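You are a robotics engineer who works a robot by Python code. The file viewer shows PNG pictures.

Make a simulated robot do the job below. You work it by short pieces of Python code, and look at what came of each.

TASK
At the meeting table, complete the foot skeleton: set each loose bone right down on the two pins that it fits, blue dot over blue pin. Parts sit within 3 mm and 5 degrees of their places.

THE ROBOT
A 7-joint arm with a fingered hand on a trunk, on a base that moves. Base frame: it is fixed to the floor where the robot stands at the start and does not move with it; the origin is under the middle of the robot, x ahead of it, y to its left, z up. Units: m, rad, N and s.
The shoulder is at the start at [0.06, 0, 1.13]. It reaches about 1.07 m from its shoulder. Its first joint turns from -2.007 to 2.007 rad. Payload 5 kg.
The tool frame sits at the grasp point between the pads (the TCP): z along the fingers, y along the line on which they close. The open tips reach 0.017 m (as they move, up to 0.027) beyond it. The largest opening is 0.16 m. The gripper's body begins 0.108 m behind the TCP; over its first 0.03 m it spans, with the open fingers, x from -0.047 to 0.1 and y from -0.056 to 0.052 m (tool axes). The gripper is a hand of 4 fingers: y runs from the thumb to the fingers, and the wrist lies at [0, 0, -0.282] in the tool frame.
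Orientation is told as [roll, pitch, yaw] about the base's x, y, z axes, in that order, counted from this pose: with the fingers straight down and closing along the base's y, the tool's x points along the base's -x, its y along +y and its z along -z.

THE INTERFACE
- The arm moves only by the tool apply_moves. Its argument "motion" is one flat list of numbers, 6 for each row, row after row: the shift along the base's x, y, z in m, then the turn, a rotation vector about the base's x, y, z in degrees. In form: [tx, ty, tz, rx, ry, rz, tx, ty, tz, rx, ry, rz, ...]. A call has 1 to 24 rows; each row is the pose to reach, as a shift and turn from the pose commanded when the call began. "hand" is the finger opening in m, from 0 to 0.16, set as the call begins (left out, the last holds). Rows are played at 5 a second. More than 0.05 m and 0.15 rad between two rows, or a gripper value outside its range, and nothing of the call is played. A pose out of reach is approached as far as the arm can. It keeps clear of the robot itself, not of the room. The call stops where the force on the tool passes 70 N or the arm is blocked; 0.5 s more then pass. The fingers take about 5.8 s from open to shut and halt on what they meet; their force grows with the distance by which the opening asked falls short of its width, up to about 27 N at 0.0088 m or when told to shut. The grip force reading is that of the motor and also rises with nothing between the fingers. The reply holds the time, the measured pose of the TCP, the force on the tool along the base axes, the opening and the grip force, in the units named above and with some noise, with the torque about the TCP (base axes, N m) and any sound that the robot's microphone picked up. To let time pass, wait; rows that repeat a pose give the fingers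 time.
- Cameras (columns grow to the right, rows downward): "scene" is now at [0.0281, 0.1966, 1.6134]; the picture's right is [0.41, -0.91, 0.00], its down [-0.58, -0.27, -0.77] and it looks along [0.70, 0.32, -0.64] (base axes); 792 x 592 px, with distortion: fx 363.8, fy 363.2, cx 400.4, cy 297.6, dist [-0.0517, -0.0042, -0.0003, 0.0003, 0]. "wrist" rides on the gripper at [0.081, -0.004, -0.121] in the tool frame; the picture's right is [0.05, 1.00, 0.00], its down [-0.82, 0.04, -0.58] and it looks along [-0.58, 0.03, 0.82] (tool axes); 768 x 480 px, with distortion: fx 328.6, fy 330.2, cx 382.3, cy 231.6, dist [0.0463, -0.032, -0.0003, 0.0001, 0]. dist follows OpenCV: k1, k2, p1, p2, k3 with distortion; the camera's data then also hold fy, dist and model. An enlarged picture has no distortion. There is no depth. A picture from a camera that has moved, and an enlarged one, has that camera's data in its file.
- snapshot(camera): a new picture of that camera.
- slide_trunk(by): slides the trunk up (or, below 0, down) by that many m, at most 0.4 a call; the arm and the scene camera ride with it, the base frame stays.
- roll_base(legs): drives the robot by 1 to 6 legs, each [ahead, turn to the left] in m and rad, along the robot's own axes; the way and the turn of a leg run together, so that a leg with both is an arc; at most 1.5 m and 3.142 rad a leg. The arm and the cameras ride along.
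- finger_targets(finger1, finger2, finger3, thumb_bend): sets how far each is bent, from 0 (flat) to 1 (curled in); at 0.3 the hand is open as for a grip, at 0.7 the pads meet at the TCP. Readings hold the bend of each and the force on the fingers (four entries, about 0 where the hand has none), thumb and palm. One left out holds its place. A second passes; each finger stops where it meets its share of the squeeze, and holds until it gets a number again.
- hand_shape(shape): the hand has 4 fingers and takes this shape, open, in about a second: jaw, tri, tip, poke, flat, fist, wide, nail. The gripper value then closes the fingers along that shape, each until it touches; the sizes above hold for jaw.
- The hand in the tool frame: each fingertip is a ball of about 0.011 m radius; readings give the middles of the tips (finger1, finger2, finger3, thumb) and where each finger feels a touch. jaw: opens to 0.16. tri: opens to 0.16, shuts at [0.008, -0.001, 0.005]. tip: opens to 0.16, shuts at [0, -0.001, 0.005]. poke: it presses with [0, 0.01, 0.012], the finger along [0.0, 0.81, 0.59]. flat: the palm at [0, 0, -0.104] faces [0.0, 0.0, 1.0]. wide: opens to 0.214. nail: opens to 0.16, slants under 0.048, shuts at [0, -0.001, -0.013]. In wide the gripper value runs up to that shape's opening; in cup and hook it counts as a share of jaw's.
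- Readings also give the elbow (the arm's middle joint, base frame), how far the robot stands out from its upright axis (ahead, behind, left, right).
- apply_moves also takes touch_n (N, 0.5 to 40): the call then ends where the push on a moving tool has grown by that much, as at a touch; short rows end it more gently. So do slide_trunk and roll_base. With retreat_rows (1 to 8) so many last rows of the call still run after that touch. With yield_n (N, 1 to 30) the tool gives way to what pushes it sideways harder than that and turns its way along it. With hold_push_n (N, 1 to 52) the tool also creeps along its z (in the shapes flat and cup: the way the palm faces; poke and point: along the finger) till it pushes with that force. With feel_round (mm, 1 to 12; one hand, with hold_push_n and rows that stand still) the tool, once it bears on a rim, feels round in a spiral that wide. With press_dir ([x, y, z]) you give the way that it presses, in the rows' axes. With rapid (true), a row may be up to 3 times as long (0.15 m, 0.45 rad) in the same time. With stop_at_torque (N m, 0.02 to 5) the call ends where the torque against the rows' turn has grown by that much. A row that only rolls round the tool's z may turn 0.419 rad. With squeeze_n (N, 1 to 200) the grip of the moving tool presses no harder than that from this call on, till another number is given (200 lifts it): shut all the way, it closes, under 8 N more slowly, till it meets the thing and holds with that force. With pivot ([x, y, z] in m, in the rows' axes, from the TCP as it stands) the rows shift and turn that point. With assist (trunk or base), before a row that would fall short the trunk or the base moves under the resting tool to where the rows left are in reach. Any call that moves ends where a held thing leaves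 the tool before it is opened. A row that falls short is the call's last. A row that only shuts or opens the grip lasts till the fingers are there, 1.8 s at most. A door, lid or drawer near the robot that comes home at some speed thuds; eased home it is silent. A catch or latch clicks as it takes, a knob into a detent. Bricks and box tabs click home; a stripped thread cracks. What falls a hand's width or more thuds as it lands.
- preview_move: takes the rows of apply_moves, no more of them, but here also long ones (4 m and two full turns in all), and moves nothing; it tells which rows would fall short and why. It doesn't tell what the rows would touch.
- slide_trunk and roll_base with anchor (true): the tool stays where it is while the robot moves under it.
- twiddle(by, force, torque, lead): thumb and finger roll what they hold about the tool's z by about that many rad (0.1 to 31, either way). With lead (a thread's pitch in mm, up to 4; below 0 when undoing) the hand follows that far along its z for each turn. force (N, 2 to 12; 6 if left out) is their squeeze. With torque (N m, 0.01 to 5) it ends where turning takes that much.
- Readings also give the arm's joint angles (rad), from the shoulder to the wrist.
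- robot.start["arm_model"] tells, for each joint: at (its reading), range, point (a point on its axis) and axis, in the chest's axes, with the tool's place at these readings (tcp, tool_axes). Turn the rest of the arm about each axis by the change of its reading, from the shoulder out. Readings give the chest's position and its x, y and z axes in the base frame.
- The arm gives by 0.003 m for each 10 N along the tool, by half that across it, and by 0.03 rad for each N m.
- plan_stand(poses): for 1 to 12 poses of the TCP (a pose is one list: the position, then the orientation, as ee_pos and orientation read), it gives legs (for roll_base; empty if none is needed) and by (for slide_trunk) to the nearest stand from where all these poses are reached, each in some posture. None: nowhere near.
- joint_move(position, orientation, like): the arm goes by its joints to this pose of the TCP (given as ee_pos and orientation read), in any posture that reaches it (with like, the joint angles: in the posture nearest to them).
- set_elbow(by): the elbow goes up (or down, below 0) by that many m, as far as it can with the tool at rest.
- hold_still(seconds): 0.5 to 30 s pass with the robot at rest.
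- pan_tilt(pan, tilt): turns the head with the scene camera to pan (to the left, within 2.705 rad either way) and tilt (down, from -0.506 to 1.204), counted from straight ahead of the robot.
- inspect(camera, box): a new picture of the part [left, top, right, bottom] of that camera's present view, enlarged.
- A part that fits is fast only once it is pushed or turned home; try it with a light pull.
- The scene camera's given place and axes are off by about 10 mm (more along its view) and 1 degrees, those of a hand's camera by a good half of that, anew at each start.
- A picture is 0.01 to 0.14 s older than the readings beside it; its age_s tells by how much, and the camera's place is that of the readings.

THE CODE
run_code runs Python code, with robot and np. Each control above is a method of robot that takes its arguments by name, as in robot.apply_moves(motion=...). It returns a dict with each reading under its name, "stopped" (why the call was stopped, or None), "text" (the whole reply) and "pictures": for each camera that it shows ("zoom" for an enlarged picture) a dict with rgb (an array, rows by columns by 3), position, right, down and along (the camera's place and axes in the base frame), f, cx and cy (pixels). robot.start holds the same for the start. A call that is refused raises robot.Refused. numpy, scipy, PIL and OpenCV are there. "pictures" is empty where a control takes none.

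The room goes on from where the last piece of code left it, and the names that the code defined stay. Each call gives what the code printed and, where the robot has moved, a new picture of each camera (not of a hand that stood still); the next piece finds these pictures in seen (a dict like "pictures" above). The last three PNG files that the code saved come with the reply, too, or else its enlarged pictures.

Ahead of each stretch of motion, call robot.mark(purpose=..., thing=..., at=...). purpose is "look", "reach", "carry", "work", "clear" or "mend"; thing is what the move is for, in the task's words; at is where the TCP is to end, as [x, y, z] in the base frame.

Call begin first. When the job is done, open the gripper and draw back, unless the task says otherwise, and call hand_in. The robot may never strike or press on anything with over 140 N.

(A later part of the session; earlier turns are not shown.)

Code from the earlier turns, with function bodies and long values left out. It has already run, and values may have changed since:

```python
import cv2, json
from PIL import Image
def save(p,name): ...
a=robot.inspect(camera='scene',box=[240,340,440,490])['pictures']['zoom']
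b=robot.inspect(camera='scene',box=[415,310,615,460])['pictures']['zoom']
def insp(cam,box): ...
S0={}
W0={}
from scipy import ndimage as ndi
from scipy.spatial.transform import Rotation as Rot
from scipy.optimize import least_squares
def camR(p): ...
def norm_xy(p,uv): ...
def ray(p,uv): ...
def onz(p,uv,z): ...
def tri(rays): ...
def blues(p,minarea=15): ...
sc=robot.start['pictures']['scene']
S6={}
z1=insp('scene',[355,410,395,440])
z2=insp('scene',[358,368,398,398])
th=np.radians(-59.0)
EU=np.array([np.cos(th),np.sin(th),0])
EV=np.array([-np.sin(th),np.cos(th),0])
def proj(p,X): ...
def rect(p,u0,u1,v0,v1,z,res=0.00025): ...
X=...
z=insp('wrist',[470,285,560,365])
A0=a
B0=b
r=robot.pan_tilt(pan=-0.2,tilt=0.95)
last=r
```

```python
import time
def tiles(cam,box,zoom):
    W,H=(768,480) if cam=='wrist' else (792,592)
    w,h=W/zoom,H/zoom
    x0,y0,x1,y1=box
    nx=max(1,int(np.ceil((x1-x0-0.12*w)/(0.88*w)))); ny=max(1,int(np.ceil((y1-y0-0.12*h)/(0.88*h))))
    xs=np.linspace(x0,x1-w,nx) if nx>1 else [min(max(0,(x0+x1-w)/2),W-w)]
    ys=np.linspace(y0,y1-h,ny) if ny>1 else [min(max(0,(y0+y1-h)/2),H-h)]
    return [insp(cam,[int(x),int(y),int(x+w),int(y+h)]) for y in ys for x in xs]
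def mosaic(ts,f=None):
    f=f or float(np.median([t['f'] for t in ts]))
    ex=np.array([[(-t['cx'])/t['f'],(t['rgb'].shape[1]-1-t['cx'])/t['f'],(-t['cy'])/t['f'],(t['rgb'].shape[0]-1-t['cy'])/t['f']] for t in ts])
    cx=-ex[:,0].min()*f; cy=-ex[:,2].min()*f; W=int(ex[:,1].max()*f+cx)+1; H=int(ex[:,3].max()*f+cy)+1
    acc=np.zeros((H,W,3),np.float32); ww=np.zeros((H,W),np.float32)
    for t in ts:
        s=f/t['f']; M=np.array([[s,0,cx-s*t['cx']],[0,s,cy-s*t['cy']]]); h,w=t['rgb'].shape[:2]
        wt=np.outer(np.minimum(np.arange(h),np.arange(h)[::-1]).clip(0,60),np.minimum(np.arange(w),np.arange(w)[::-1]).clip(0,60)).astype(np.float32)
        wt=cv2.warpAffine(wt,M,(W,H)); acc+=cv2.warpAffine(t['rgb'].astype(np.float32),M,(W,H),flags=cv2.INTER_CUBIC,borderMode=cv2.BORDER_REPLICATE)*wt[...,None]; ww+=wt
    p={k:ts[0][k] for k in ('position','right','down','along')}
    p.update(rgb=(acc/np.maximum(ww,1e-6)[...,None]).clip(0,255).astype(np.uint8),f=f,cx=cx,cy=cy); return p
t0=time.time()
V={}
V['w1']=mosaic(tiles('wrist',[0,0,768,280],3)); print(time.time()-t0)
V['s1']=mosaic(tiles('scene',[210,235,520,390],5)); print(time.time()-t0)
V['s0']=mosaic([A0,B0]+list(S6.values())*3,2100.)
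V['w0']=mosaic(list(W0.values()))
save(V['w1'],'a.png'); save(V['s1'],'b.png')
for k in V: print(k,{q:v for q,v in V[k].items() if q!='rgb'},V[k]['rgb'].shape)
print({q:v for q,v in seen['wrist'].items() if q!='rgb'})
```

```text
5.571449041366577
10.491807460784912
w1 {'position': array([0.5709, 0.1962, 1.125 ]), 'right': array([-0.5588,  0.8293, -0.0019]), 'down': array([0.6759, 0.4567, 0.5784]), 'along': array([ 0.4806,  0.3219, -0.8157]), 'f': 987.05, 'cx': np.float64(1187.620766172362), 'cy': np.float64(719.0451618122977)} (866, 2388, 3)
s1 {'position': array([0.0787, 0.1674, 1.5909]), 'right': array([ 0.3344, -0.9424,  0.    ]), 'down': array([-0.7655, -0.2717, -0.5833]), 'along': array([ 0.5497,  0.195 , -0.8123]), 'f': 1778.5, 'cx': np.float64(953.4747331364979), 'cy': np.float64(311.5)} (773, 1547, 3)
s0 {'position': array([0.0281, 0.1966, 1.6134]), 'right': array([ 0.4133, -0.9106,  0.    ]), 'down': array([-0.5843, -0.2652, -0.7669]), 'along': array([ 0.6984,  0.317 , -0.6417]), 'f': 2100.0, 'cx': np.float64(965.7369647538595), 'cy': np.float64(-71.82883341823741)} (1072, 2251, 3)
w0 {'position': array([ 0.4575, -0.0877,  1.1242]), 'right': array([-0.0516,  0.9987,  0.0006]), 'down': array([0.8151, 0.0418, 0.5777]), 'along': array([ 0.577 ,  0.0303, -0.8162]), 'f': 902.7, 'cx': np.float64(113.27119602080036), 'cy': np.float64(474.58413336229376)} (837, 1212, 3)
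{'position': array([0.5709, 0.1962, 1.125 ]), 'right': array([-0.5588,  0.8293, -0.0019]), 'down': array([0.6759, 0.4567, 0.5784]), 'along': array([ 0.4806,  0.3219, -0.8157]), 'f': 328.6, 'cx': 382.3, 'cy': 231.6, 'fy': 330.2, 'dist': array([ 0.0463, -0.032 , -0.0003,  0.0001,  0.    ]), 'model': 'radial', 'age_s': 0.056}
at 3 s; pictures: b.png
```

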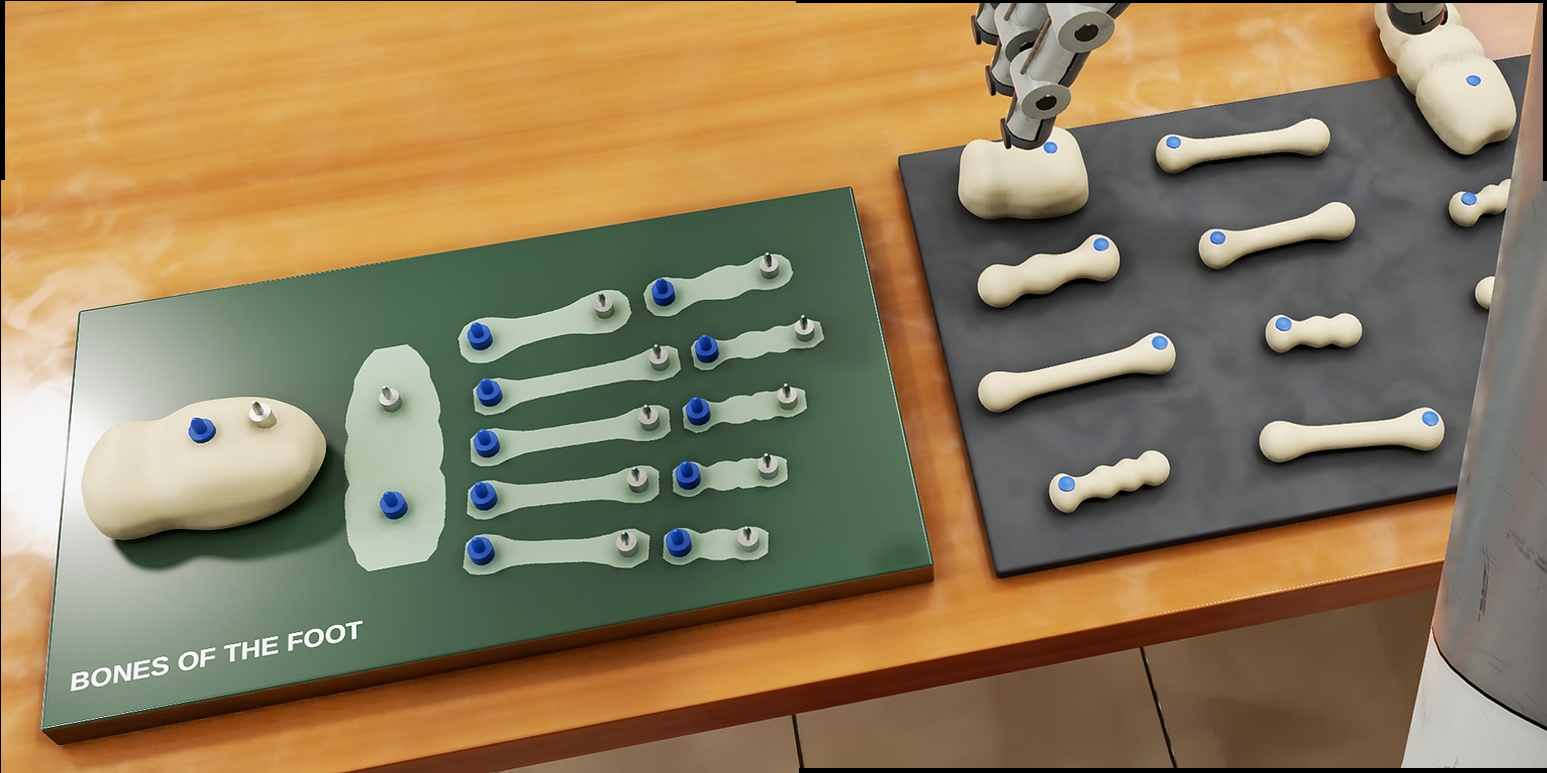

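View /workdir/runs/start0/a.png

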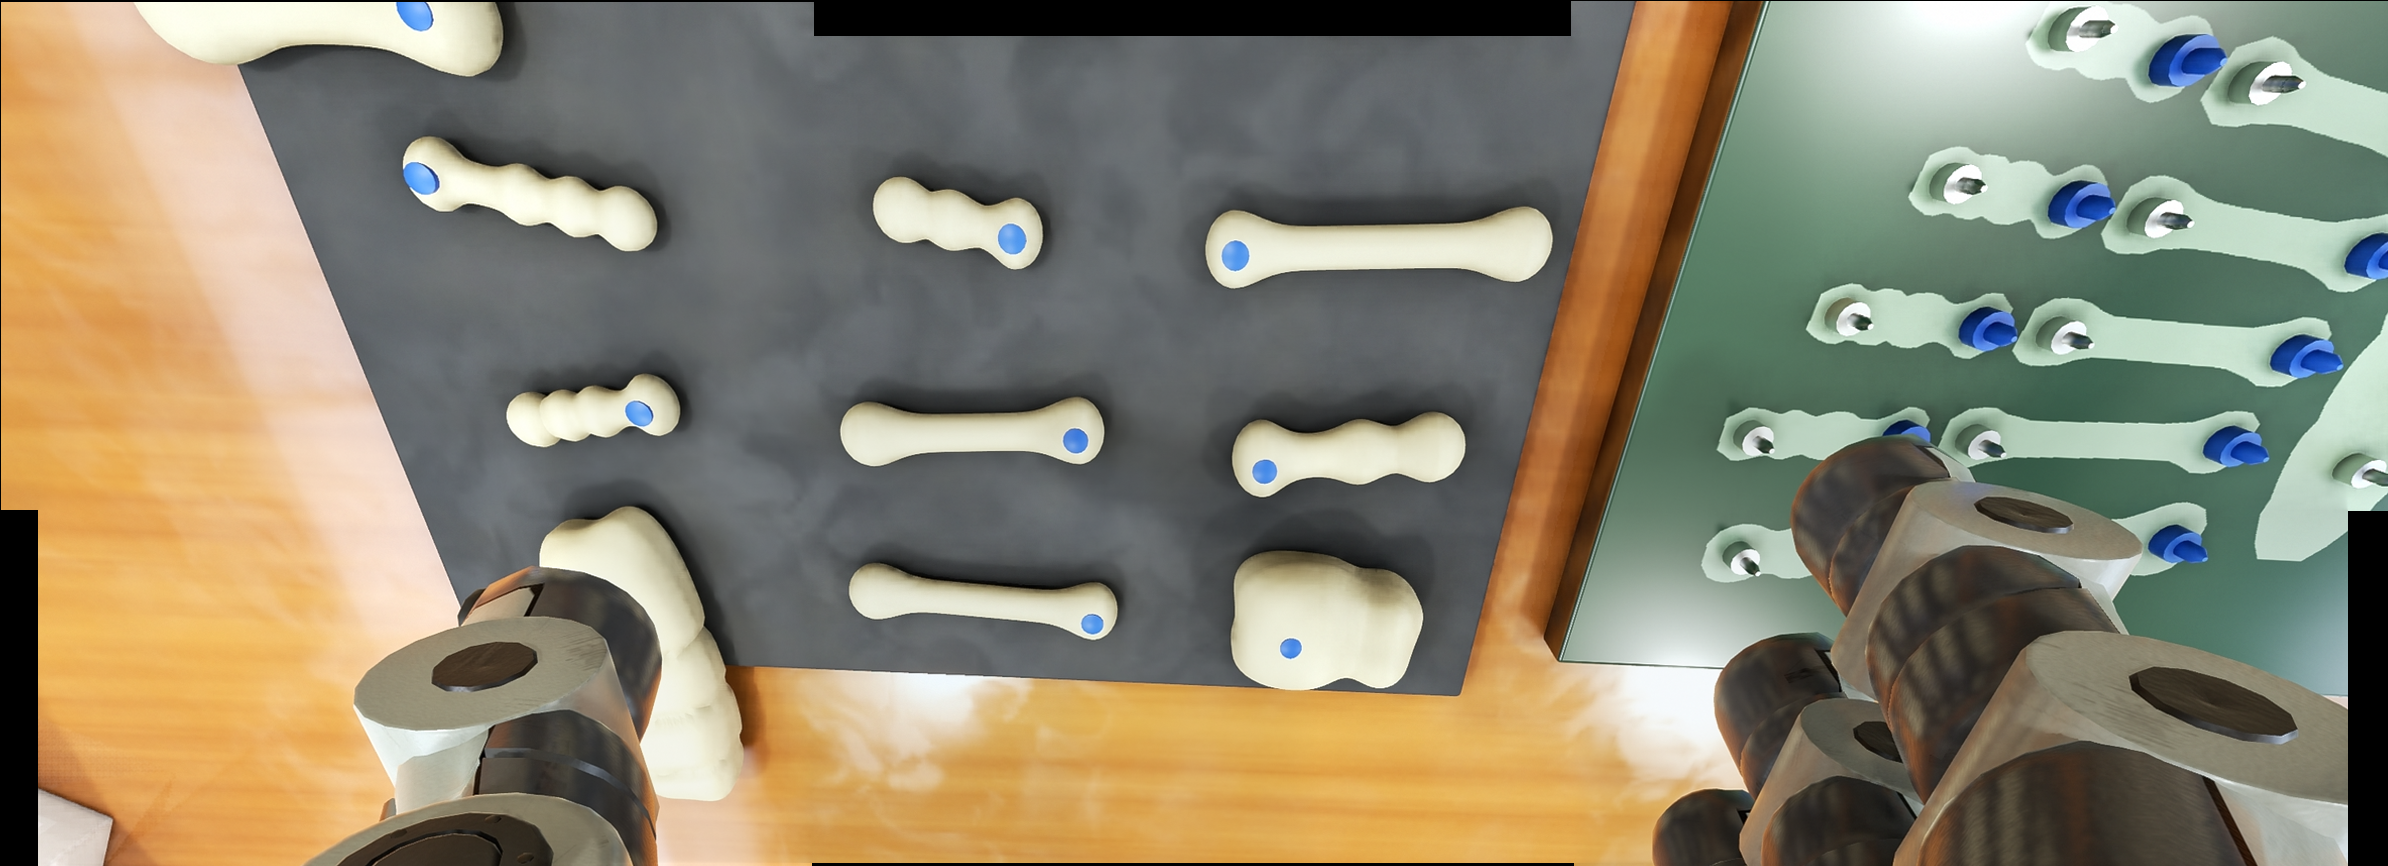

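```python
names=['TAR','TAL','M3','T4','T1','M5','T2','T5','M2','M1','M4','T3']
P={'d'+n:onz(B0,q[:2],0.81) for n,q in zip(names,blues(B0))}
OBS=[] # view, name, nx, ny, sigma(rad)
def add(v,p,n,uv,s=0.7): 
    x=norm_xy(p,uv)[0]; OBS.append((v,n,x[0],x[1],s/p['f']))
def dots(p):
    im=p['rgb'].astype(float); d=im[...,2]-im[...,0]
    m=(d>45)&(im[...,2]>im[...,1]+10)
    m=ndi.binary_fill_holes(m); l,n=ndi.label(m); out=[]
    for i,sl in enumerate(ndi.find_objects(l)):
        yy,xx=np.nonzero(l[sl]==i+1)
        if len(yy)>=30: out.append((xx.mean()+sl[1].start,yy.mean()+sl[0].start,len(yy)))
    return np.array(out)
def near(D,uv): 
    i=np.argmin(np.linalg.norm(D[:,:2]-uv,axis=1)); return D[i,:2]
D=dots(V['s0'])
for n in names: add('s0',V['s0'],'d'+n,near(D,proj(V['s0'],P['d'+n])[0]))
D=dots(V['s1'])
for n,uv in dict(TAR=(1473,80),TAL=(1050,147),M3=(1173,142),T4=(1468,199),T1=(1100,244),M5=(1217,237),T5=(1283,324),M2=(1159,342),M4=(1430,418),T3=(1066,484)).items(): add('s1',V['s1'],'d'+n,near(D,uv))
D=dots(V['w1'])
for n,uv in dict(TAL=(1290,648),M3=(1092,623),T4=(638,413),T1=(1264,471),M5=(1075,440),T5=(1011,238),M2=(1235,255),T2=(421,178)).items(): add('w1',V['w1'],'d'+n,near(D,uv))
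for k,dd in dict(a=dict(M1=(346,139),T2=(334,204),T4=(463,261),TAR=(460,380)),b=dict(T3=(668,115),M4=(105,350))).items():
    D=dots(W0[k])
    for n,uv in dd.items(): add('w0',W0[k],'d'+n,near(D,uv))
def crops(p,uvs,h=20,s=5,cols=6):
    ims=[]
    for uv in uvs:
        M=np.array([[s,0,s*h-s*uv[0]],[0,s,s*h-s*uv[1]]],float)
        c=cv2.warpAffine(p['rgb'],M,(2*h*s,2*h*s),flags=cv2.INTER_CUBIC)
        cv2.drawMarker(c,(h*s,h*s),(255,0,0),cv2.MARKER_CROSS,9,1); ims.append(c)
    while len(ims)%cols: ims.append(np.zeros_like(ims[0]))
    return np.vstack([np.hstack(ims[i:i+cols]) for i in range(0,len(ims),cols)])
tw={'T5':(2116,29),'M5':(2302,85),'T4':(1984,187),'M4':(2191,222),'T3':(1871,323),'M3':(2091,342),'T2':(1772,447),'M2':(2004,452),'T1':(1758,572)}
ts1={'T1':(769,253),'M1':(602,293),'T2':(804,316),'M2':(657,345),'T3':(786,384),'M3':(647,405),'T4':(767,454),'M4':(636,467),'T5':(747,528),'M5':(625,531),'TAR':(384,388),'TAL':(254,402)}
ts0={'T1':(595,57),'M1':(355,99),'T2':(644,153),'M2':(430,180),'T3':(615,253),'M3':(411,269),'T4':(583,356),'M4':(390,361),'T5':(550,466),'M5':(369,458),'TAR':(39,214)}
Image.fromarray(np.vstack([crops(V['w1'],tw.values()),crops(V['s1'],ts1.values()),crops(S0['pins'],ts0.values())])).save('c.png')
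```

```text
at 3 s; pictures: c.png
```

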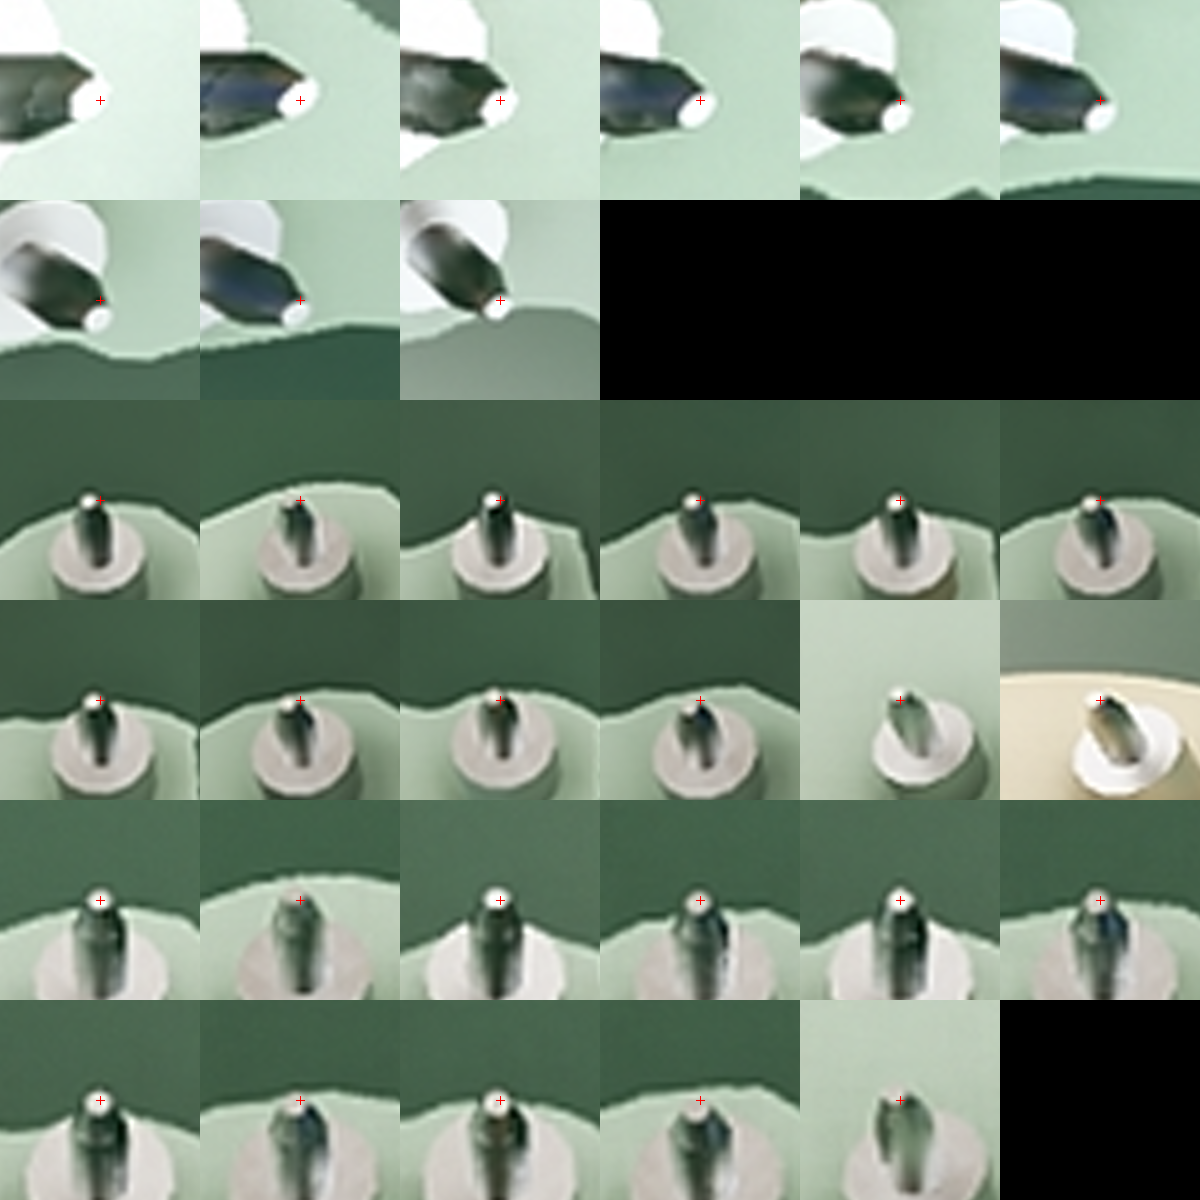

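```python
def addoff(v,p,pre,d,offs,s=5,sig=0.5):
    for (n,uv),o in zip(d.items(),offs):
        if o is None: continue
        q=np.array(uv)+np.array(o)/s; add(v,p,pre+n,q,sig)
        if pre+n not in P: P[pre+n]=onz(p,q,0.82)
addoff('s0',S0['pins'],'s',ts0,[(0,0),(-3,-2),(-3,-2),(-1,1),(0,0),(-3,1),(-1,0),(-2,2),(-3,2),(-2,8),None])
addoff('s1',V['s1'],'s',ts1,[(-11,1),(-11,-1),(-8,-1),(-8,0),(-5,0),(-9,3),(-8,0),(-10,5),(-6,-2),(-12,7),(-3,-4),None])
addoff('w1',V['w1'],'s',tw,[(-8,0),(-3,-3),(-1,3),(-4,10),(-4,16),(-1,15),(-3,17),(-5,12),(-3,6)])
MOUNT={'w':np.zeros(6),'s':np.zeros(6)}; DV={}
def corr(p,m,dv=None):
    R=camR(p); U,_,Vt=np.linalg.svd(R); R=U@Vt
    o=p['position']+R@m[:3]; R=R@Rot.from_rotvec(m[3:]).as_matrix()
    if dv is not None: o=o+dv[:3]; R=Rot.from_rotvec(dv[3:]).as_matrix()@R
    return o,R
def withpose(p,o,R):
    q=dict(p); q.update(position=o,right=R[:,0],down=R[:,1],along=R[:,2]); return q
def C(v,p=None): return withpose(V[v] if p is None else p,*corr(V[v],MOUNT[v[0]],DV.get(v)))
def BA(verbose=True):
    vs=sorted({o[0] for o in OBS}); ps=sorted({o[1] for o in OBS}); pi={n:i for i,n in enumerate(ps)}
    g={v:(np.array([pi[o[1]] for o in OBS if o[0]==v]),np.array([o[2:5] for o in OBS if o[0]==v])) for v in vs}
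    planes=[[pi[n] for n in ps if n[0]==c and n[1:]!='TAL'] for c in 'sbo']
    x0=np.concatenate([MOUNT['w'],MOUNT['s']]+[DV.get(v,np.zeros(6)) for v in vs]+[P[n] for n in ps])
    def f(x,det=False):
        m={'w':x[:6],'s':x[6:12]}; dv=x[12:12+6*len(vs)].reshape(-1,6); X=x[12+6*len(vs):].reshape(-1,3)
        res=[m['w']/([.005]*3+[.008]*3),m['s']/([.01]*3+[.015]*3)]; dd={}
        for v,d in zip(vs,dv):
            o,R=corr(V[v],m[v[0]],d); idx,ob=g[v]; c=(X[idx]-o)@R
            e=(c[:,:2]/c[:,2:]-ob[:,:2])/ob[:,2:]; dd[v]=e; res.append((e/(1+(e**2).sum(1,keepdims=True)/16)**.25).ravel()); res.append(d/([.001]*3+[.002]*3))
        for pl in planes:
            if len(pl)>1: res.append((X[pl,2]-X[pl,2].mean())/0.00007)
        return dd if det else np.concatenate(res)
    s=least_squares(f,x0,x_scale=0.001); x=s.x
    MOUNT['w'],MOUNT['s']=x[:6],x[6:12]
    for i,v in enumerate(vs): DV[v]=x[12+6*i:18+6*i]
    for n,X in zip(ps,x[12+6*len(vs):].reshape(-1,3)): P[n]=X
    sd=np.sqrt(np.diag(np.linalg.pinv(s.jac.T@s.jac)))
    print('mount w',MOUNT['w'],'+-',sd[:6]); print('mount s',MOUNT['s'])
    if verbose:
        for v,e in f(x,True).items(): print(v,len(e),'rms %.2f max %.2f'%(np.sqrt((e**2).mean()),abs(e).max()),ps[g[v][0][np.argmax(abs(e).max(1))]],DV[v])
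BA()
def uvz(X): return np.array([X@EU,X@EV,X[2]])
def xyz(u,v,z): return u*EU+v*EV+np.array([0,0,z])
for n in P: print(n,uvz(P[n]))
```

```text
mount w [-0.0019  0.0019 -0.0014  0.0089  0.0064  0.0029] +- [0.004  0.0038 0.0045 0.0025 0.0037 0.0046]
mount s [ 0.0033 -0.0059  0.0222 -0.0242 -0.001   0.0042]
s0 22 rms 0.22 max 0.65 sT4 [ 0.0003 -0.     -0.0001 -0.     -0.0001  0.0001]
s1 21 rms 0.33 max 0.93 sM4 [-0.0001  0.0001  0.     -0.0001  0.0005 -0.0002]
w0 6 rms 0.13 max 0.27 dT4 [-0.0001 -0.0005 -0.0001 -0.0008 -0.      0.    ]
w1 17 rms 0.28 max 0.82 sT4 [-0.0001  0.0004  0.0001  0.0007  0.0012  0.0001]
dTAR [0.3258 0.7732 0.8167]
dTAL [0.0787 0.7708 0.8213]
dM3 [0.1513 0.7742 0.804 ]
dT4 [0.3001 0.7034 0.8024]
dT1 [0.093  0.7108 0.8074]
dM5 [0.1567 0.7047 0.8039]
dT2 [0.3449 0.6375 0.8025]
dT5 [0.1751 0.6446 0.8024]
dM2 [0.108  0.6454 0.8043]
dM1 [0.3264 0.5972 0.8102]
dM4 [0.2295 0.5736 0.8039]
dT3 [0.0414 0.5756 0.8019]
sT1 [-0.0834  0.7366  0.8138]
sM1 [-0.1726  0.7287  0.8138]
sT2 [-0.0711  0.6929  0.8138]
sM2 [-0.1477  0.6904  0.8138]
sT3 [-0.0861  0.6534  0.8138]
sM3 [-0.1567  0.6553  0.8138]
sT4 [-0.1016  0.6152  0.8138]
sM4 [-0.1659  0.621   0.8138]
sT5 [-0.1168  0.5774  0.8137]
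sM5 [-0.1746  0.5867  0.8137]
sTAR [-0.285   0.693   0.8138]
at 3 s; pictures: none, as the robot has not moved
```

```python
R0=np.diag([-1.,1,-1])
def Rtool(yaw,roll=0,pitch=0): return Rot.from_euler('xyz',[roll,pitch,yaw]).as_matrix()@R0
CMD={'p':np.array([0.6385,0.2420,1.0030]),'R':Rtool(0.54)}
from scipy.interpolate import BSpline
def path_rows(ctrl,R1,n=None,step=0.04,rstep=0.135,rot_span=(0,1),rv=None,ease=0.25):
    # ctrl: control points after the present one; smooth curve that ends at the last
    pts=np.array([CMD['p']]+[np.array(c,float) for c in ctrl]); k=min(2,len(pts)-1)
    kn=np.r_[[0]*k,np.linspace(0,1,len(pts)-k+1),[1]*k]; cur=BSpline(kn,pts,k)(np.linspace(0,1,600))
    s=np.r_[0,np.cumsum(np.linalg.norm(np.diff(cur,axis=0),axis=1))]; L=s[-1]
    if rv is None: rv=Rot.from_matrix(R1@CMD['R'].T).as_rotvec()
    def prof(t,e):
        t=np.clip(t,0,1); e=max(e,1e-6); vm=1/(1-e)
        return np.where(t<e,vm*t*t/(2*e),np.where(t>1-e,1-vm*(1-t)**2/(2*e),vm*(t-e/2)))
    er=0.08
    need=max(1,int(np.ceil(L/step/(1-ease))),int(np.ceil(np.linalg.norm(rv)/rstep/(1-er)/(rot_span[1]-rot_span[0]))))
    n=min(24,max(n or 0,need)); t=np.arange(1,n+1)/n
    d=prof(t,ease)*L; pos=np.stack([np.interp(d,s+np.arange(600)*1e-12,cur[:,i]) for i in range(3)],1)-CMD['p']
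    a=prof((t-rot_span[0])/(rot_span[1]-rot_span[0]),er)
    return np.hstack([pos,np.degrees(a[:,None]*rv)])
def brief(r):
    print('stopped:',r['stopped'],'| t',r.get('time_s'),'| uvz',uvz(np.array(r['ee_pos'])),r['orientation'],'| F',r['ft_force'],'T',r['ft_torque'],'| w',r['gripper_width'],'gf',r['grasp_force'],r['finger forces'])
    print('   tips',r['fingertips'],'bend',r['bend'],'q',r['joint angles'])
    known={'stopped','text','time_s','ee_pos','orientation','ft_force','ft_torque','gripper_width','grasp_force','shape','bend','finger forces','fingertips','joint angles','elbow','trunk travel left (down, up)','robot x, y, heading','stands out','chest position','chest axes','head pan, tilt','pictures'}
    ex={k:v for k,v in r.items() if k not in known}
    if ex: print('   ',ex)
LOG=[]
def play(rows,**kw):
    global last
    rows=np.atleast_2d(np.array(rows,float))
    r=robot.apply_moves(motion=[float(x) for x in rows.ravel()],**kw); last=r
    CMD['p']=CMD['p']+rows[-1,:3]; CMD['R']=Rot.from_rotvec(np.radians(rows[-1,3:])).as_matrix()@CMD['R']
    if r['stopped']: print('!! stopped; planned end',uvz(CMD['p']))
    LOG.append((CMD['p'].copy(),CMD['R'].copy(),{k:v for k,v in r.items() if k!='pictures'}))
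    brief(r); return r
def preview(rows): print(robot.preview_move(motion=[float(x) for x in np.ravel(rows)])['text'])
rows=path_rows([xyz(0.185,0.705,0.96),xyz(0.191,0.708,0.865)],Rtool(th+np.radians(5)),n=18,rot_span=(0,0.9))
print(rows); preview(rows)
```

```text
[[  0.001   -0.0006  -0.0007   0.       0.      -2.1987]
 [  0.0039  -0.0024  -0.0029   0.       0.      -7.7052]
 [  0.0088  -0.0054  -0.0067   0.       0.     -13.4043]
 [  0.0153  -0.0094  -0.0124   0.       0.     -19.1035]
 [  0.023   -0.0141  -0.0201   0.       0.     -24.8026]
 [  0.0304  -0.0186  -0.0288   0.       0.     -30.5017]
 [  0.0371  -0.0228  -0.0382   0.       0.     -36.2008]
 [  0.0432  -0.0265  -0.0482   0.       0.     -41.8999]
 [  0.0485  -0.0298  -0.0587   0.       0.     -47.5991]
 [  0.0531  -0.0326  -0.0697   0.       0.     -53.2982]
 [  0.057   -0.035   -0.0811   0.       0.     -58.9973]
 [  0.0602  -0.037   -0.0927   0.       0.     -64.6964]
 [  0.0628  -0.0386  -0.1046   0.       0.     -70.3956]
 [  0.0646  -0.0398  -0.1163   0.       0.     -76.0947]
 [  0.0658  -0.0405  -0.1258   0.       0.     -81.7735]
 [  0.0664  -0.0408  -0.1326   0.       0.     -84.8518]
 [  0.0667  -0.041   -0.1366   0.       0.     -84.9397]
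 [  0.0667  -0.0411  -0.138    0.       0.     -84.9397]]
every row is in reach
fingertips at the last pose, as now bent (base frame): [[0.76, 0.278, 0.859], [0.778, 0.254, 0.859], [0.795, 0.23, 0.859], [0.631, 0.147, 0.861]]
at 3 s; pictures: scene, wrist
```

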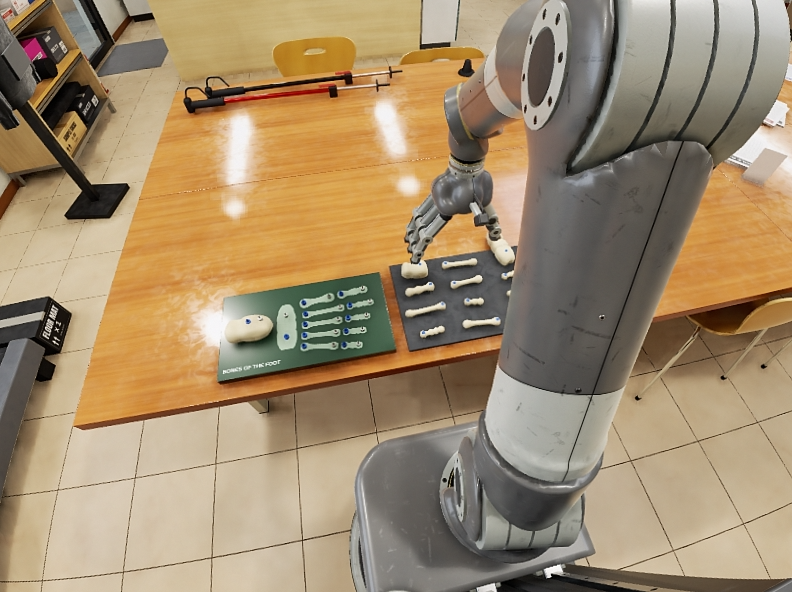

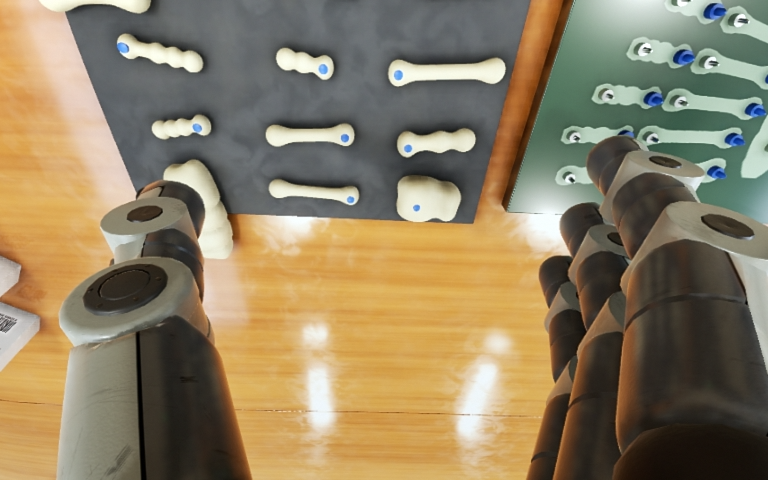

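```python
from scipy.interpolate import CubicSpline
def bonemask(p):
    im=cv2.GaussianBlur(p['rgb'].astype(np.float32),(0,0),0.8); R,G,B=im[...,0],im[...,1],im[...,2]
    m=(R-B>9)&(R>65)&(G>0.80*R)&(B>0.5*R)&(R>G-5)
    return m,((B-R>30)&(B>G+10)&(G>0.42*B))
def contour_pts(p,seed,step=3,bgtest='mat'):
    m,bl=bonemask(p); mm=ndi.binary_fill_holes(ndi.binary_closing(m|bl,iterations=2)); mm=ndi.binary_opening(mm,iterations=3)
    l,n=ndi.label(mm); h,w=l.shape
    if not(0<=seed[0]<w and 0<=seed[1]<h): return np.zeros((0,2))
    k=l[int(seed[1]),int(seed[0])]
    if k==0: return np.zeros((0,2))
    c=max(cv2.findContours((l==k).astype(np.uint8),cv2.RETR_EXTERNAL,cv2.CHAIN_APPROX_NONE)[0],key=len)[:,0].astype(float)
    c=ndi.gaussian_filter1d(c,2,axis=0,mode='wrap'); t=np.roll(c,-2,0)-np.roll(c,2,0); t/=np.linalg.norm(t,axis=1,keepdims=True)+1e-9
    nn=np.stack([-t[:,1],t[:,0]],1)
    if ((c-c.mean(0))*nn).sum()<0: nn=-nn
    c,nn=c[::step],nn[::step]; ds=np.arange(-3,3.01,0.25)
    im=cv2.GaussianBlur(p['rgb'].astype(np.float32),(0,0),0.7)
    S=lambda I,q: ndi.map_coordinates(I,[q[...,1],q[...,0]],order=1,mode='constant')
    pr=S(im[...,0],c[:,None]+ds[None,:,None]*nn[:,None]); g=-np.gradient(pr,axis=1); g=np.maximum(g-0.6*g.max(1,keepdims=True),0)+1e-9
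    e=c+((g*ds).sum(1)/g.sum(1))[:,None]*nn
    bg=np.stack([S(im[...,i],e+5*nn) for i in range(3)],1)
    ok=(S(ndi.binary_dilation(bl,iterations=4).astype(np.float32),e)<0.1)&(e[:,0]>6)&(e[:,1]>6)&(e[:,0]<w-7)&(e[:,1]<h-7)
    if bgtest=='mat': ok&=(abs(bg[:,0]-bg[:,2])<16)&(bg.max(1)<140)
    return e[ok]
def rays_of(p,uv):
    n=norm_xy(p,uv); d=np.c_[n,np.ones(len(n))]@camR(p).T; return np.tile(p['position'],(len(n),1)),d/np.linalg.norm(d,axis=1,keepdims=True)
def Rb(yaw,pitch,roll): return Rot.from_euler('xyz',[roll,pitch,yaw]).as_matrix()
TS=np.arange(-22,22.1,0.5)
def sil_res(O,Dr,X,R,kn,g,kz=1.0):
    o=(O-X)@R*1000; d=Dr@R
    t0=-(o[:,1]*d[:,1]+o[:,2]*d[:,2])/(d[:,1]**2+d[:,2]**2)
    q=o[:,None]+(t0[:,None]+TS)[...,None]*d[:,None]
    ss=np.arange(kn[0]-30,kn[-1]+30,0.2); cs=CubicSpline(kn,g,bc_type='natural'); sc_=np.clip(ss,kn[0],kn[-1]); dg=cs(sc_,1); gg=cs(sc_)+dg*(ss-sc_)
    G=np.interp(q[...,0],ss,gg); dG=np.interp(q[...,0],ss,dg); r2=q[...,1]**2+(q[...,2]/kz)**2
    return ((r2-G)/np.sqrt((np.sqrt(r2)+np.sqrt(np.maximum(G,0)))**2+dG**2+1)).min(1)
L0=dict(M1=66,M2=87,M3=81,M4=75,M5=69,T1=58,T2=52,T3=46,T4=40,T5=34)
Y0=dict(M1=3,M2=4.5,M3=-2,M4=-6,M5=4,T1=5.5,T2=-9,T3=5,T4=10,T5=-4); FL=dict(M2=1,M4=1,T1=1,T2=1,TAL=1)
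BONE={}
def fit_shape(n,views,free_k=True):
    L=L0[n]; yaw=th+np.radians(Y0[n]+180*FL.get(n,0)); r=dict(M1=14,T1=12.5).get(n,10.5)
    X0=P['d'+n]-[0,0,r+.5]; O=[];Dr=[];cnt=[]
    for p in views:
        e=contour_pts(p,proj(p,X0+Rb(yaw,0,0)[:,0]*L/2000)[0]); cnt.append(len(e))
        if len(e): o,d=rays_of(p,e); O.append(o);Dr.append(d)
    O=np.vstack(O);Dr=np.vstack(Dr); e=r-1
    kn=np.linspace(-e-1,L+e+1,int((L+2*e)/3.5)); g0=np.maximum(r*r*(1-(np.minimum(abs(kn),abs(kn-L))/e)**2),np.where((kn>0)&(kn<L),(0.7*r)**2,-1e3))
    keep=abs(sil_res(O,Dr,X0,Rb(yaw,0,0),kn,g0))<5; O,Dr=O[keep],Dr[keep]
    def unp(x): R=Rb(*x[:3]); return P['d'+n]-R[:,2]*x[3]/1000,R
    def f(x):
        X,R=unp(x); return np.r_[sil_res(O,Dr,X,R,kn,x[5:],x[4]),np.diff(x[5:],3)*0.002,x[2]*0.5,(x[4]-1)*(1 if free_k else 1000)]
    s=least_squares(f,np.r_[yaw,0,0,r+.5,1,g0],loss='soft_l1',f_scale=0.2,x_scale=np.r_[.01,.01,.02,.3,.02,np.ones(len(kn))*5],max_nfev=40); x=s.x
    X,R=unp(x); cs=CubicSpline(kn,x[5:],bc_type='natural'); ss=np.arange(kn[0]-3,kn[-1]+3,.05); ins=ss[cs(ss)>0]; rho=np.sqrt(np.maximum(cs(ins),0))
    com=(ins*rho**2).sum()/(rho**2).sum(); i1=np.argmax(rho*(ins<8)); i2=np.argmax(rho*(ins>L-8))
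    BONE[n]=dict(X=X,R=R,kn=kn,g=x[5:],kz=x[4],h=x[3],ends=(ins[0],ins[-1]),com=com,ang=x[:3])
    print(n,cnt,'X',uvz(X),'ypr %.1f %.1f %.1f'%tuple(np.degrees(x[:3]-[th,0,0])),'h %.1f kz %.3f'%(x[3],x[4]),'ends %.1f %.1f len %.1f'%(ins[0],ins[-1],ins[-1]-ins[0]),'com %.1f'%com,'r1 %.1f@%.1f r2 %.1f@%.1f'%(rho[i1],ins[i1],rho[i2],ins[i2]),'med %.2f'%np.median(abs(s.fun[:len(O)])))
t0=time.time()
for n in L0: fit_shape(n,[C(v) for v in ('s0','s1','w0','w1')])
print(time.time()-t0)
```

```text
Traceback (most recent call last):
  File "code14", line 58, in <module>
    for n in L0: fit_shape(n,[C(v) for v in ('s0','s1','w0','w1')])
                 ~~~~~~~~~^^^^^^^^^^^^^^^^^^^^^^^^^^^^^^^^^^^^^^^^^
  File "code14", line 46, in fit_shape
    O=np.vstack(O);Dr=np.vstack(Dr); e=r-1
ValueError: need at least one array to concatenate
at 3 s; pictures: none, as the robot has not moved
```

```python
def fit_shape(n,views,free_k=True):
    L=L0[n]; yaw=th+np.radians(Y0[n]+180*FL.get(n,0)); r=dict(M1=14,T1=12.5).get(n,10.5)
    X0=P['d'+n]-[0,0,(r+.5)/1000]; O=[];Dr=[];cnt=[]
    for p in views:
        e=contour_pts(p,proj(p,X0+Rb(yaw,0,0)[:,0]*L/2000)[0]); e=e[::max(1,len(e)//300)]; cnt.append(len(e))
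        if len(e): o,d=rays_of(p,e); O.append(o);Dr.append(d)
    O=np.vstack(O);Dr=np.vstack(Dr); e=r-1
    kn=np.linspace(-e-1,L+e+1,int((L+2*e)/3.5)); g0=np.maximum(r*r*(1-(np.minimum(abs(kn),abs(kn-L))/e)**2),np.where((kn>0)&(kn<L),(0.7*r)**2,-1e3))
    keep=abs(sil_res(O,Dr,X0,Rb(yaw,0,0),kn,g0))<5; O,Dr=O[keep],Dr[keep]
    def unp(x): R=Rb(*x[:3]); return P['d'+n]-R[:,2]*x[3]/1000,R
    def f(x):
        X,R=unp(x); return np.r_[sil_res(O,Dr,X,R,kn,x[5:],x[4]),np.diff(x[5:],3)*0.002,x[2]*0.5,(x[4]-1)*(1 if free_k else 1000)]
    s=least_squares(f,np.r_[yaw,0,0,r+.5,1,g0],loss='soft_l1',f_scale=0.2,x_scale=np.r_[.01,.01,.02,.3,.02,np.ones(len(kn))*5],max_nfev=40); x=s.x
    X,R=unp(x); cs=CubicSpline(kn,x[5:],bc_type='natural'); ss=np.arange(kn[0]-3,kn[-1]+3,.05); ins=ss[cs(ss)>0]; rho=np.sqrt(np.maximum(cs(ins),0))
    com=(ins*rho**2).sum()/(rho**2).sum(); i1=np.argmax(rho*(ins<8)); i2=np.argmax(rho*(ins>L-8))
    BONE[n]=dict(X=X,R=R,kn=kn,g=x[5:],kz=x[4],h=x[3],ends=(ins[0],ins[-1]),com=com,ang=x[:3])
    print(n,cnt,'X',uvz(X),'ypr %.1f %.1f %.1f'%tuple(np.degrees(x[:3]-[th,0,0])),'h %.1f kz %.3f'%(x[3],x[4]),'ends %.1f %.1f len %.1f'%(ins[0],ins[-1],ins[-1]-ins[0]),'com %.1f'%com,'r1 %.1f@%.1f r2 %.1f@%.1f'%(rho[i1],ins[i1],rho[i2],ins[i2]),'med %.2f'%np.median(abs(s.fun[:len(O)])))
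t0=time.time()
for n in L0: fit_shape(n,[C(v) for v in ('s0','s1','w0','w1')])
print(time.time()-t0)
```

```text
M1 [574, 0, 86, 561] X [0.3266 0.5973 0.7961] ypr 1.1 -0.7 0.4 h 14.1 kz 0.969 ends -11.7 80.7 len 92.4 com 38.9 r1 14.4@0.5 r2 17.7@72.8 med 0.08
M2 [166, 137, 399, 256] X [0.108  0.6454 0.7939] ypr 184.0 -0.3 0.0 h 10.4 kz 0.973 ends -8.9 97.6 len 106.5 com 43.5 r1 10.9@0.2 r2 10.4@87.5 med 0.04
M3 [144, 121, 399, 196] X [0.1514 0.7742 0.7936] ypr -3.2 -0.2 0.0 h 10.4 kz 0.988 ends -8.7 91.8 len 100.5 com 40.7 r1 10.7@-0.2 r2 10.3@81.3 med 0.07
M4 [160, 130, 399, 0] X [0.2295 0.5735 0.7937] ypr 174.0 -0.2 1.0 h 10.2 kz 1.052 ends -8.7 85.8 len 94.5 com 37.7 r1 10.7@0.2 r2 10.3@75.6 med 0.05
M5 [133, 112, 399, 196] X [0.1567 0.7047 0.7936] ypr 3.9 -0.0 -0.2 h 10.2 kz 0.977 ends -8.7 81.0 len 89.8 com 35.3 r1 10.9@0.3 r2 10.4@71.0 med 0.04
T1 [122, 103, 399, 178] X [0.093  0.7106 0.7954] ypr 186.9 -0.1 0.9 h 12.0 kz 0.971 ends -10.5 69.4 len 79.9 com 28.3 r1 12.9@-0.2 r2 11.6@57.6 med 0.05
T2 [110, 536, 62, 176] X [0.345  0.6374 0.7933] ypr 169.8 0.4 0.0 h 9.2 kz 1.002 ends -8.0 60.8 len 68.8 com 25.9 r1 9.9@-0.2 r2 9.1@51.9 med 0.07
T3 [107, 86, 142, 0] X [0.0415 0.5752 0.7935] ypr 5.9 -0.1 -2.8 h 8.5 kz 0.867 ends -8.3 54.7 len 63.1 com 22.8 r1 10.1@-0.6 r2 9.2@45.9 med 0.10
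T4 [82, 536, 54, 126] X [0.3002 0.7033 0.7934] ypr 10.0 -0.5 -0.7 h 9.0 kz 0.873 ends -8.3 48.5 len 56.9 com 19.2 r1 9.8@-0.1 r2 9.1@39.7 med 0.16
T5 [85, 69, 399, 136] X [0.175  0.6446 0.7932] ypr -7.9 0.8 -0.2 h 9.2 kz 1.035 ends -7.8 43.1 len 51.0 com 16.7 r1 9.8@0.1 r2 8.9@34.0 med 0.05
11.789935827255249
at 3 s; pictures: none, as the robot has not moved
```

```python
def bpt(n,s): b_=BONE[n]; return b_['X']+b_['R'][:,0]*s/1000
G=bpt('M5',BONE['M5']['com'])
robot.mark(purpose='reach',thing='loose bone (fifth metatarsal)',at=[float(G[0]),float(G[1]),0.803])
r=robot.hand_shape(shape='tip'); brief(r)
rows=path_rows([xyz(0.185,0.705,0.96),[G[0],G[1],0.86]],Rtool(BONE['M5']['ang'][0]),n=22,rot_span=(0,0.9))
r=play(rows,hand=0.034)
V['w2']=mosaic(tiles('wrist',[0,0,768,480],3))
```

```text
stopped: None | t 4.3 | uvz [0.1196 0.6718 1.0027] [0.0, 0.0, 0.54] | F [0.8, -0.4, -0.6] T [0.02, 0.0, -0.01] | w 0.16 gf 0.1 [0.0, 0.0, 0.0, 0.0, 0.1, 0.0]
   tips [[0.0304, 0.1224, -0.0135], [0.0005, 0.0902, 0.0057], [-0.0303, 0.1225, -0.0129], [-0.0001, -0.0927, 0.0039]] bend [0.03, 0.3, 0.03, 0.28] q [0.19, 0.288, 0.019, 1.929, -0.298, 1.084, -2.032]
stopped: None | t 8.9 | uvz [0.1921 0.7077 0.8599] [-0.001, -0.002, -0.958] | F [0.3, 1.2, 0.1] T [0.04, -0.02, 0.01] | w 0.0341 gf 0.0 [0.1, 0.0, 0.1, 0.1, 0.1, 0.1]
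   tips [[0.0297, 0.1242, -0.0145], [-0.0004, 0.029, 0.0065], [-0.029, 0.1234, -0.0147], [0.0002, -0.0304, 0.0037]] bend [0.02, 0.61, 0.02, 0.61] q [0.086, 0.635, -0.258, 1.838, 0.024, 0.812, -0.759]
    {"joints allow a turn about the tool's z of": [5.236, -2.967]}
at 9 s; pictures: scene, wrist, 062_zoom.png, 063_zoom.png, 064_zoom.png
```

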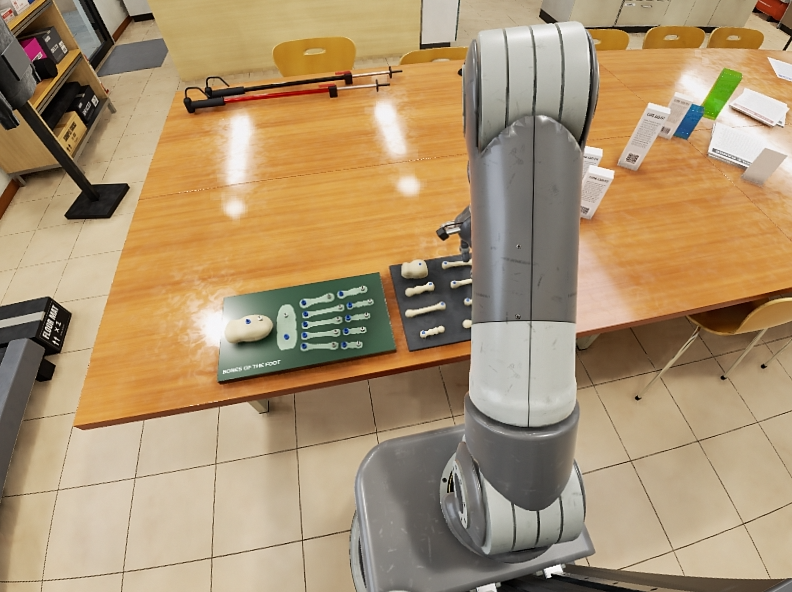

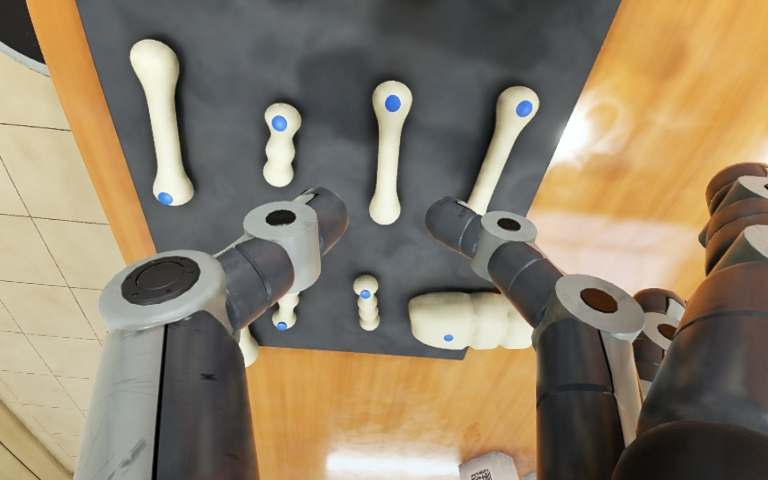

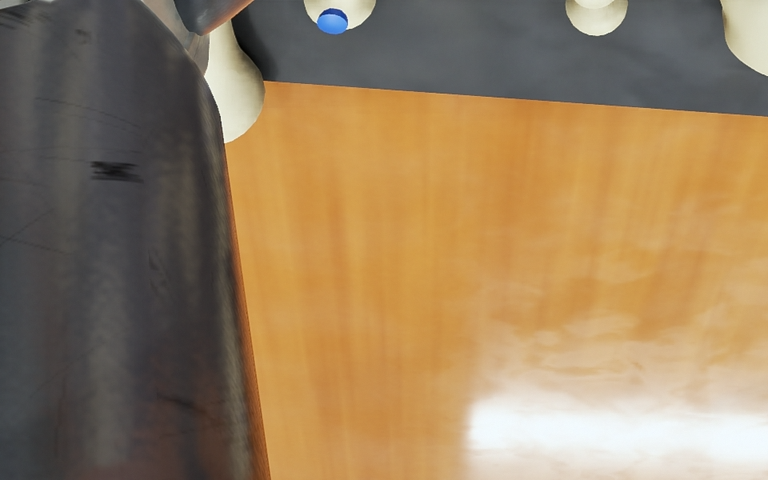

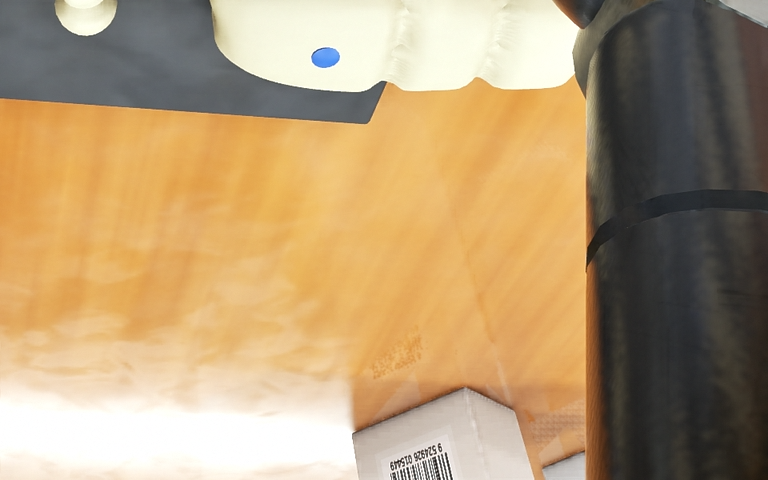

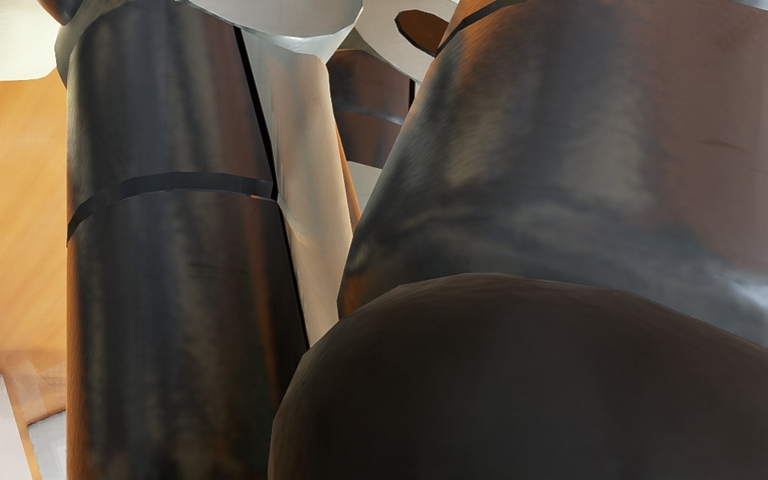

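```python
def add_dots(v,ns,tol=25):
    D=dots(V[v]); p=C(v)
    for n in ns:
        q=proj(p,P['d'+n])[0]; w=near(D,q)
        if np.linalg.norm(w-q)<tol:
            dist=np.linalg.norm(P['d'+n]-p['position']); add(v,V[v],'d'+n,w,max(0.7,0.00015/dist*p['f'])); print(n,(w-q).round(1),end='; ')
    print()
add_dots('w2',['M4','T5','M5','M3','T2','T4','TAR'])
BA()
for n in ['dM5','dTAR','dT3','sM5','sT1']: print(n,uvz(P[n]))
# nominal camera-in-tool from the start readings
am=robot.start['arm_model']
def toolcam(p,tp,tR): return tR.T@(p['position']-tp), tR.T@camR(p)
print(toolcam(V['w0'],np.array(am['tcp'])+[0,0,1.13],np.array(am['tool_axes']).T))
print(toolcam(V['w2'],CMD['p'],CMD['R']))
z=insp('wrist',[260,150,520,300]); save(z,'z1.png')
```

```text
M4 [13.9 -5.8]; T5 [16.1 -6. ]; M5 [14.1 -5.2]; M3 [12.4 -5.3]; T2 [10.9 -7.7]; T4 [10.  -7.1]; TAR [ 9.1 -6.7]; 
mount w [-0.0027  0.0024 -0.0006  0.0079  0.0065  0.0024] +- [0.0012 0.0025 0.0033 0.002  0.0026 0.0032]
mount s [ 0.0038 -0.0064  0.0206 -0.0243 -0.002   0.0039]
s0 22 rms 0.24 max 0.63 sT4 [ 0.0002  0.      0.      0.0002 -0.0002  0.0001]
s1 21 rms 0.34 max 0.93 sM4 [-0.0001  0.     -0.0001 -0.0003  0.0006 -0.0001]
w0 6 rms 0.21 max 0.44 dT4 [-0.0003 -0.0006 -0.0002 -0.001   0.0005 -0.0003]
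w1 17 rms 0.29 max 0.82 sT4 [ 0.      0.0006 -0.0003  0.0011  0.0016  0.0002]
w2 7 rms 0.17 max 0.36 dT2 [ 0.      0.      0.0006 -0.0009 -0.0001  0.0002]
dM5 [0.1574 0.7065 0.802 ]
dTAR [0.3271 0.7755 0.8147]
dT3 [0.0417 0.5768 0.8   ]
sM5 [-0.1753  0.5878  0.8117]
sT1 [-0.0838  0.7385  0.8117]
(array([ 0.0809, -0.0037, -0.1213]), array([[ 0.0517, -0.8152, -0.5769],
       [ 0.9987,  0.042 ,  0.0302],
       [-0.0004, -0.5776,  0.8163]]))
(array([ 0.0806, -0.0047, -0.1211]), array([[ 0.0524, -0.8149, -0.5772],
       [ 0.9987,  0.0427,  0.0303],
       [-0.0001, -0.5781,  0.816 ]]))
at 9 s; pictures: z1.png
```

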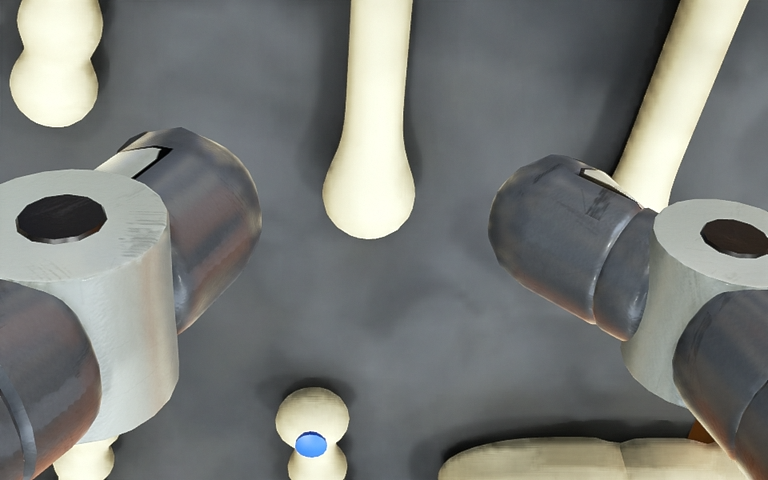

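```python
tn,Rn=toolcam(V['w0'],np.array(am['tcp'])+[0,0,1.13],np.array(am['tool_axes']).T)
tn=np.array([0.0808,-0.004,-0.1212]); U_,_,Vt_=np.linalg.svd(Rn); Rn=U_@Vt_
def mountT():
    m=MOUNT['w']; return tn+Rn@m[:3], Rn@Rot.from_rotvec(m[3:]).as_matrix()
def intool(p): return withpose(p,*mountT())
def ring(p,X,r):
    d=X-p['position']; D_=np.linalg.norm(d); d=d/D_; a_=np.cross(d,[0.3,0.5,0.1]); a_/=np.linalg.norm(a_); b_=np.cross(d,a_); t=np.linspace(0,2*np.pi,60)
    return proj(p,X+r*D_/np.sqrt(D_*D_-r*r)*(np.cos(t)[:,None]*a_+np.sin(t)[:,None]*b_))
def draw(im,pts,col=(255,0,0),r=1):
    for q in pts:
        if np.all(np.abs(q)<1e4): cv2.circle(im,(int(round(q[0]*16)),int(round(q[1]*16))),int(r*16),col,-1,cv2.LINE_AA,4)
p=intool(z); im=z['rgb'].copy()
draw(im,ring(p,np.array([0,-0.0304,0.0037]),0.013)); draw(im,ring(p,np.array([0,0.0283,0.0063]),0.011)); Image.fromarray(im).save('z1.png')
p=intool(V['w1']); im=p['rgb'].copy()
for X,r_ in [([0.03,0.0902,0.0057],.011),([0,0.0902,0.0057],.011),([-0.03,0.0898,0.0057],.011),([0,-0.0925,0.004],.013)]: draw(im,ring(p,np.array(X),r_))
Image.fromarray(np.hstack([im[400:866,400:800],im[400:866,1600:2100]])).save('z2.png'); Z2=z
```

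```text
at 9 s; pictures: z1.png, z2.png
```

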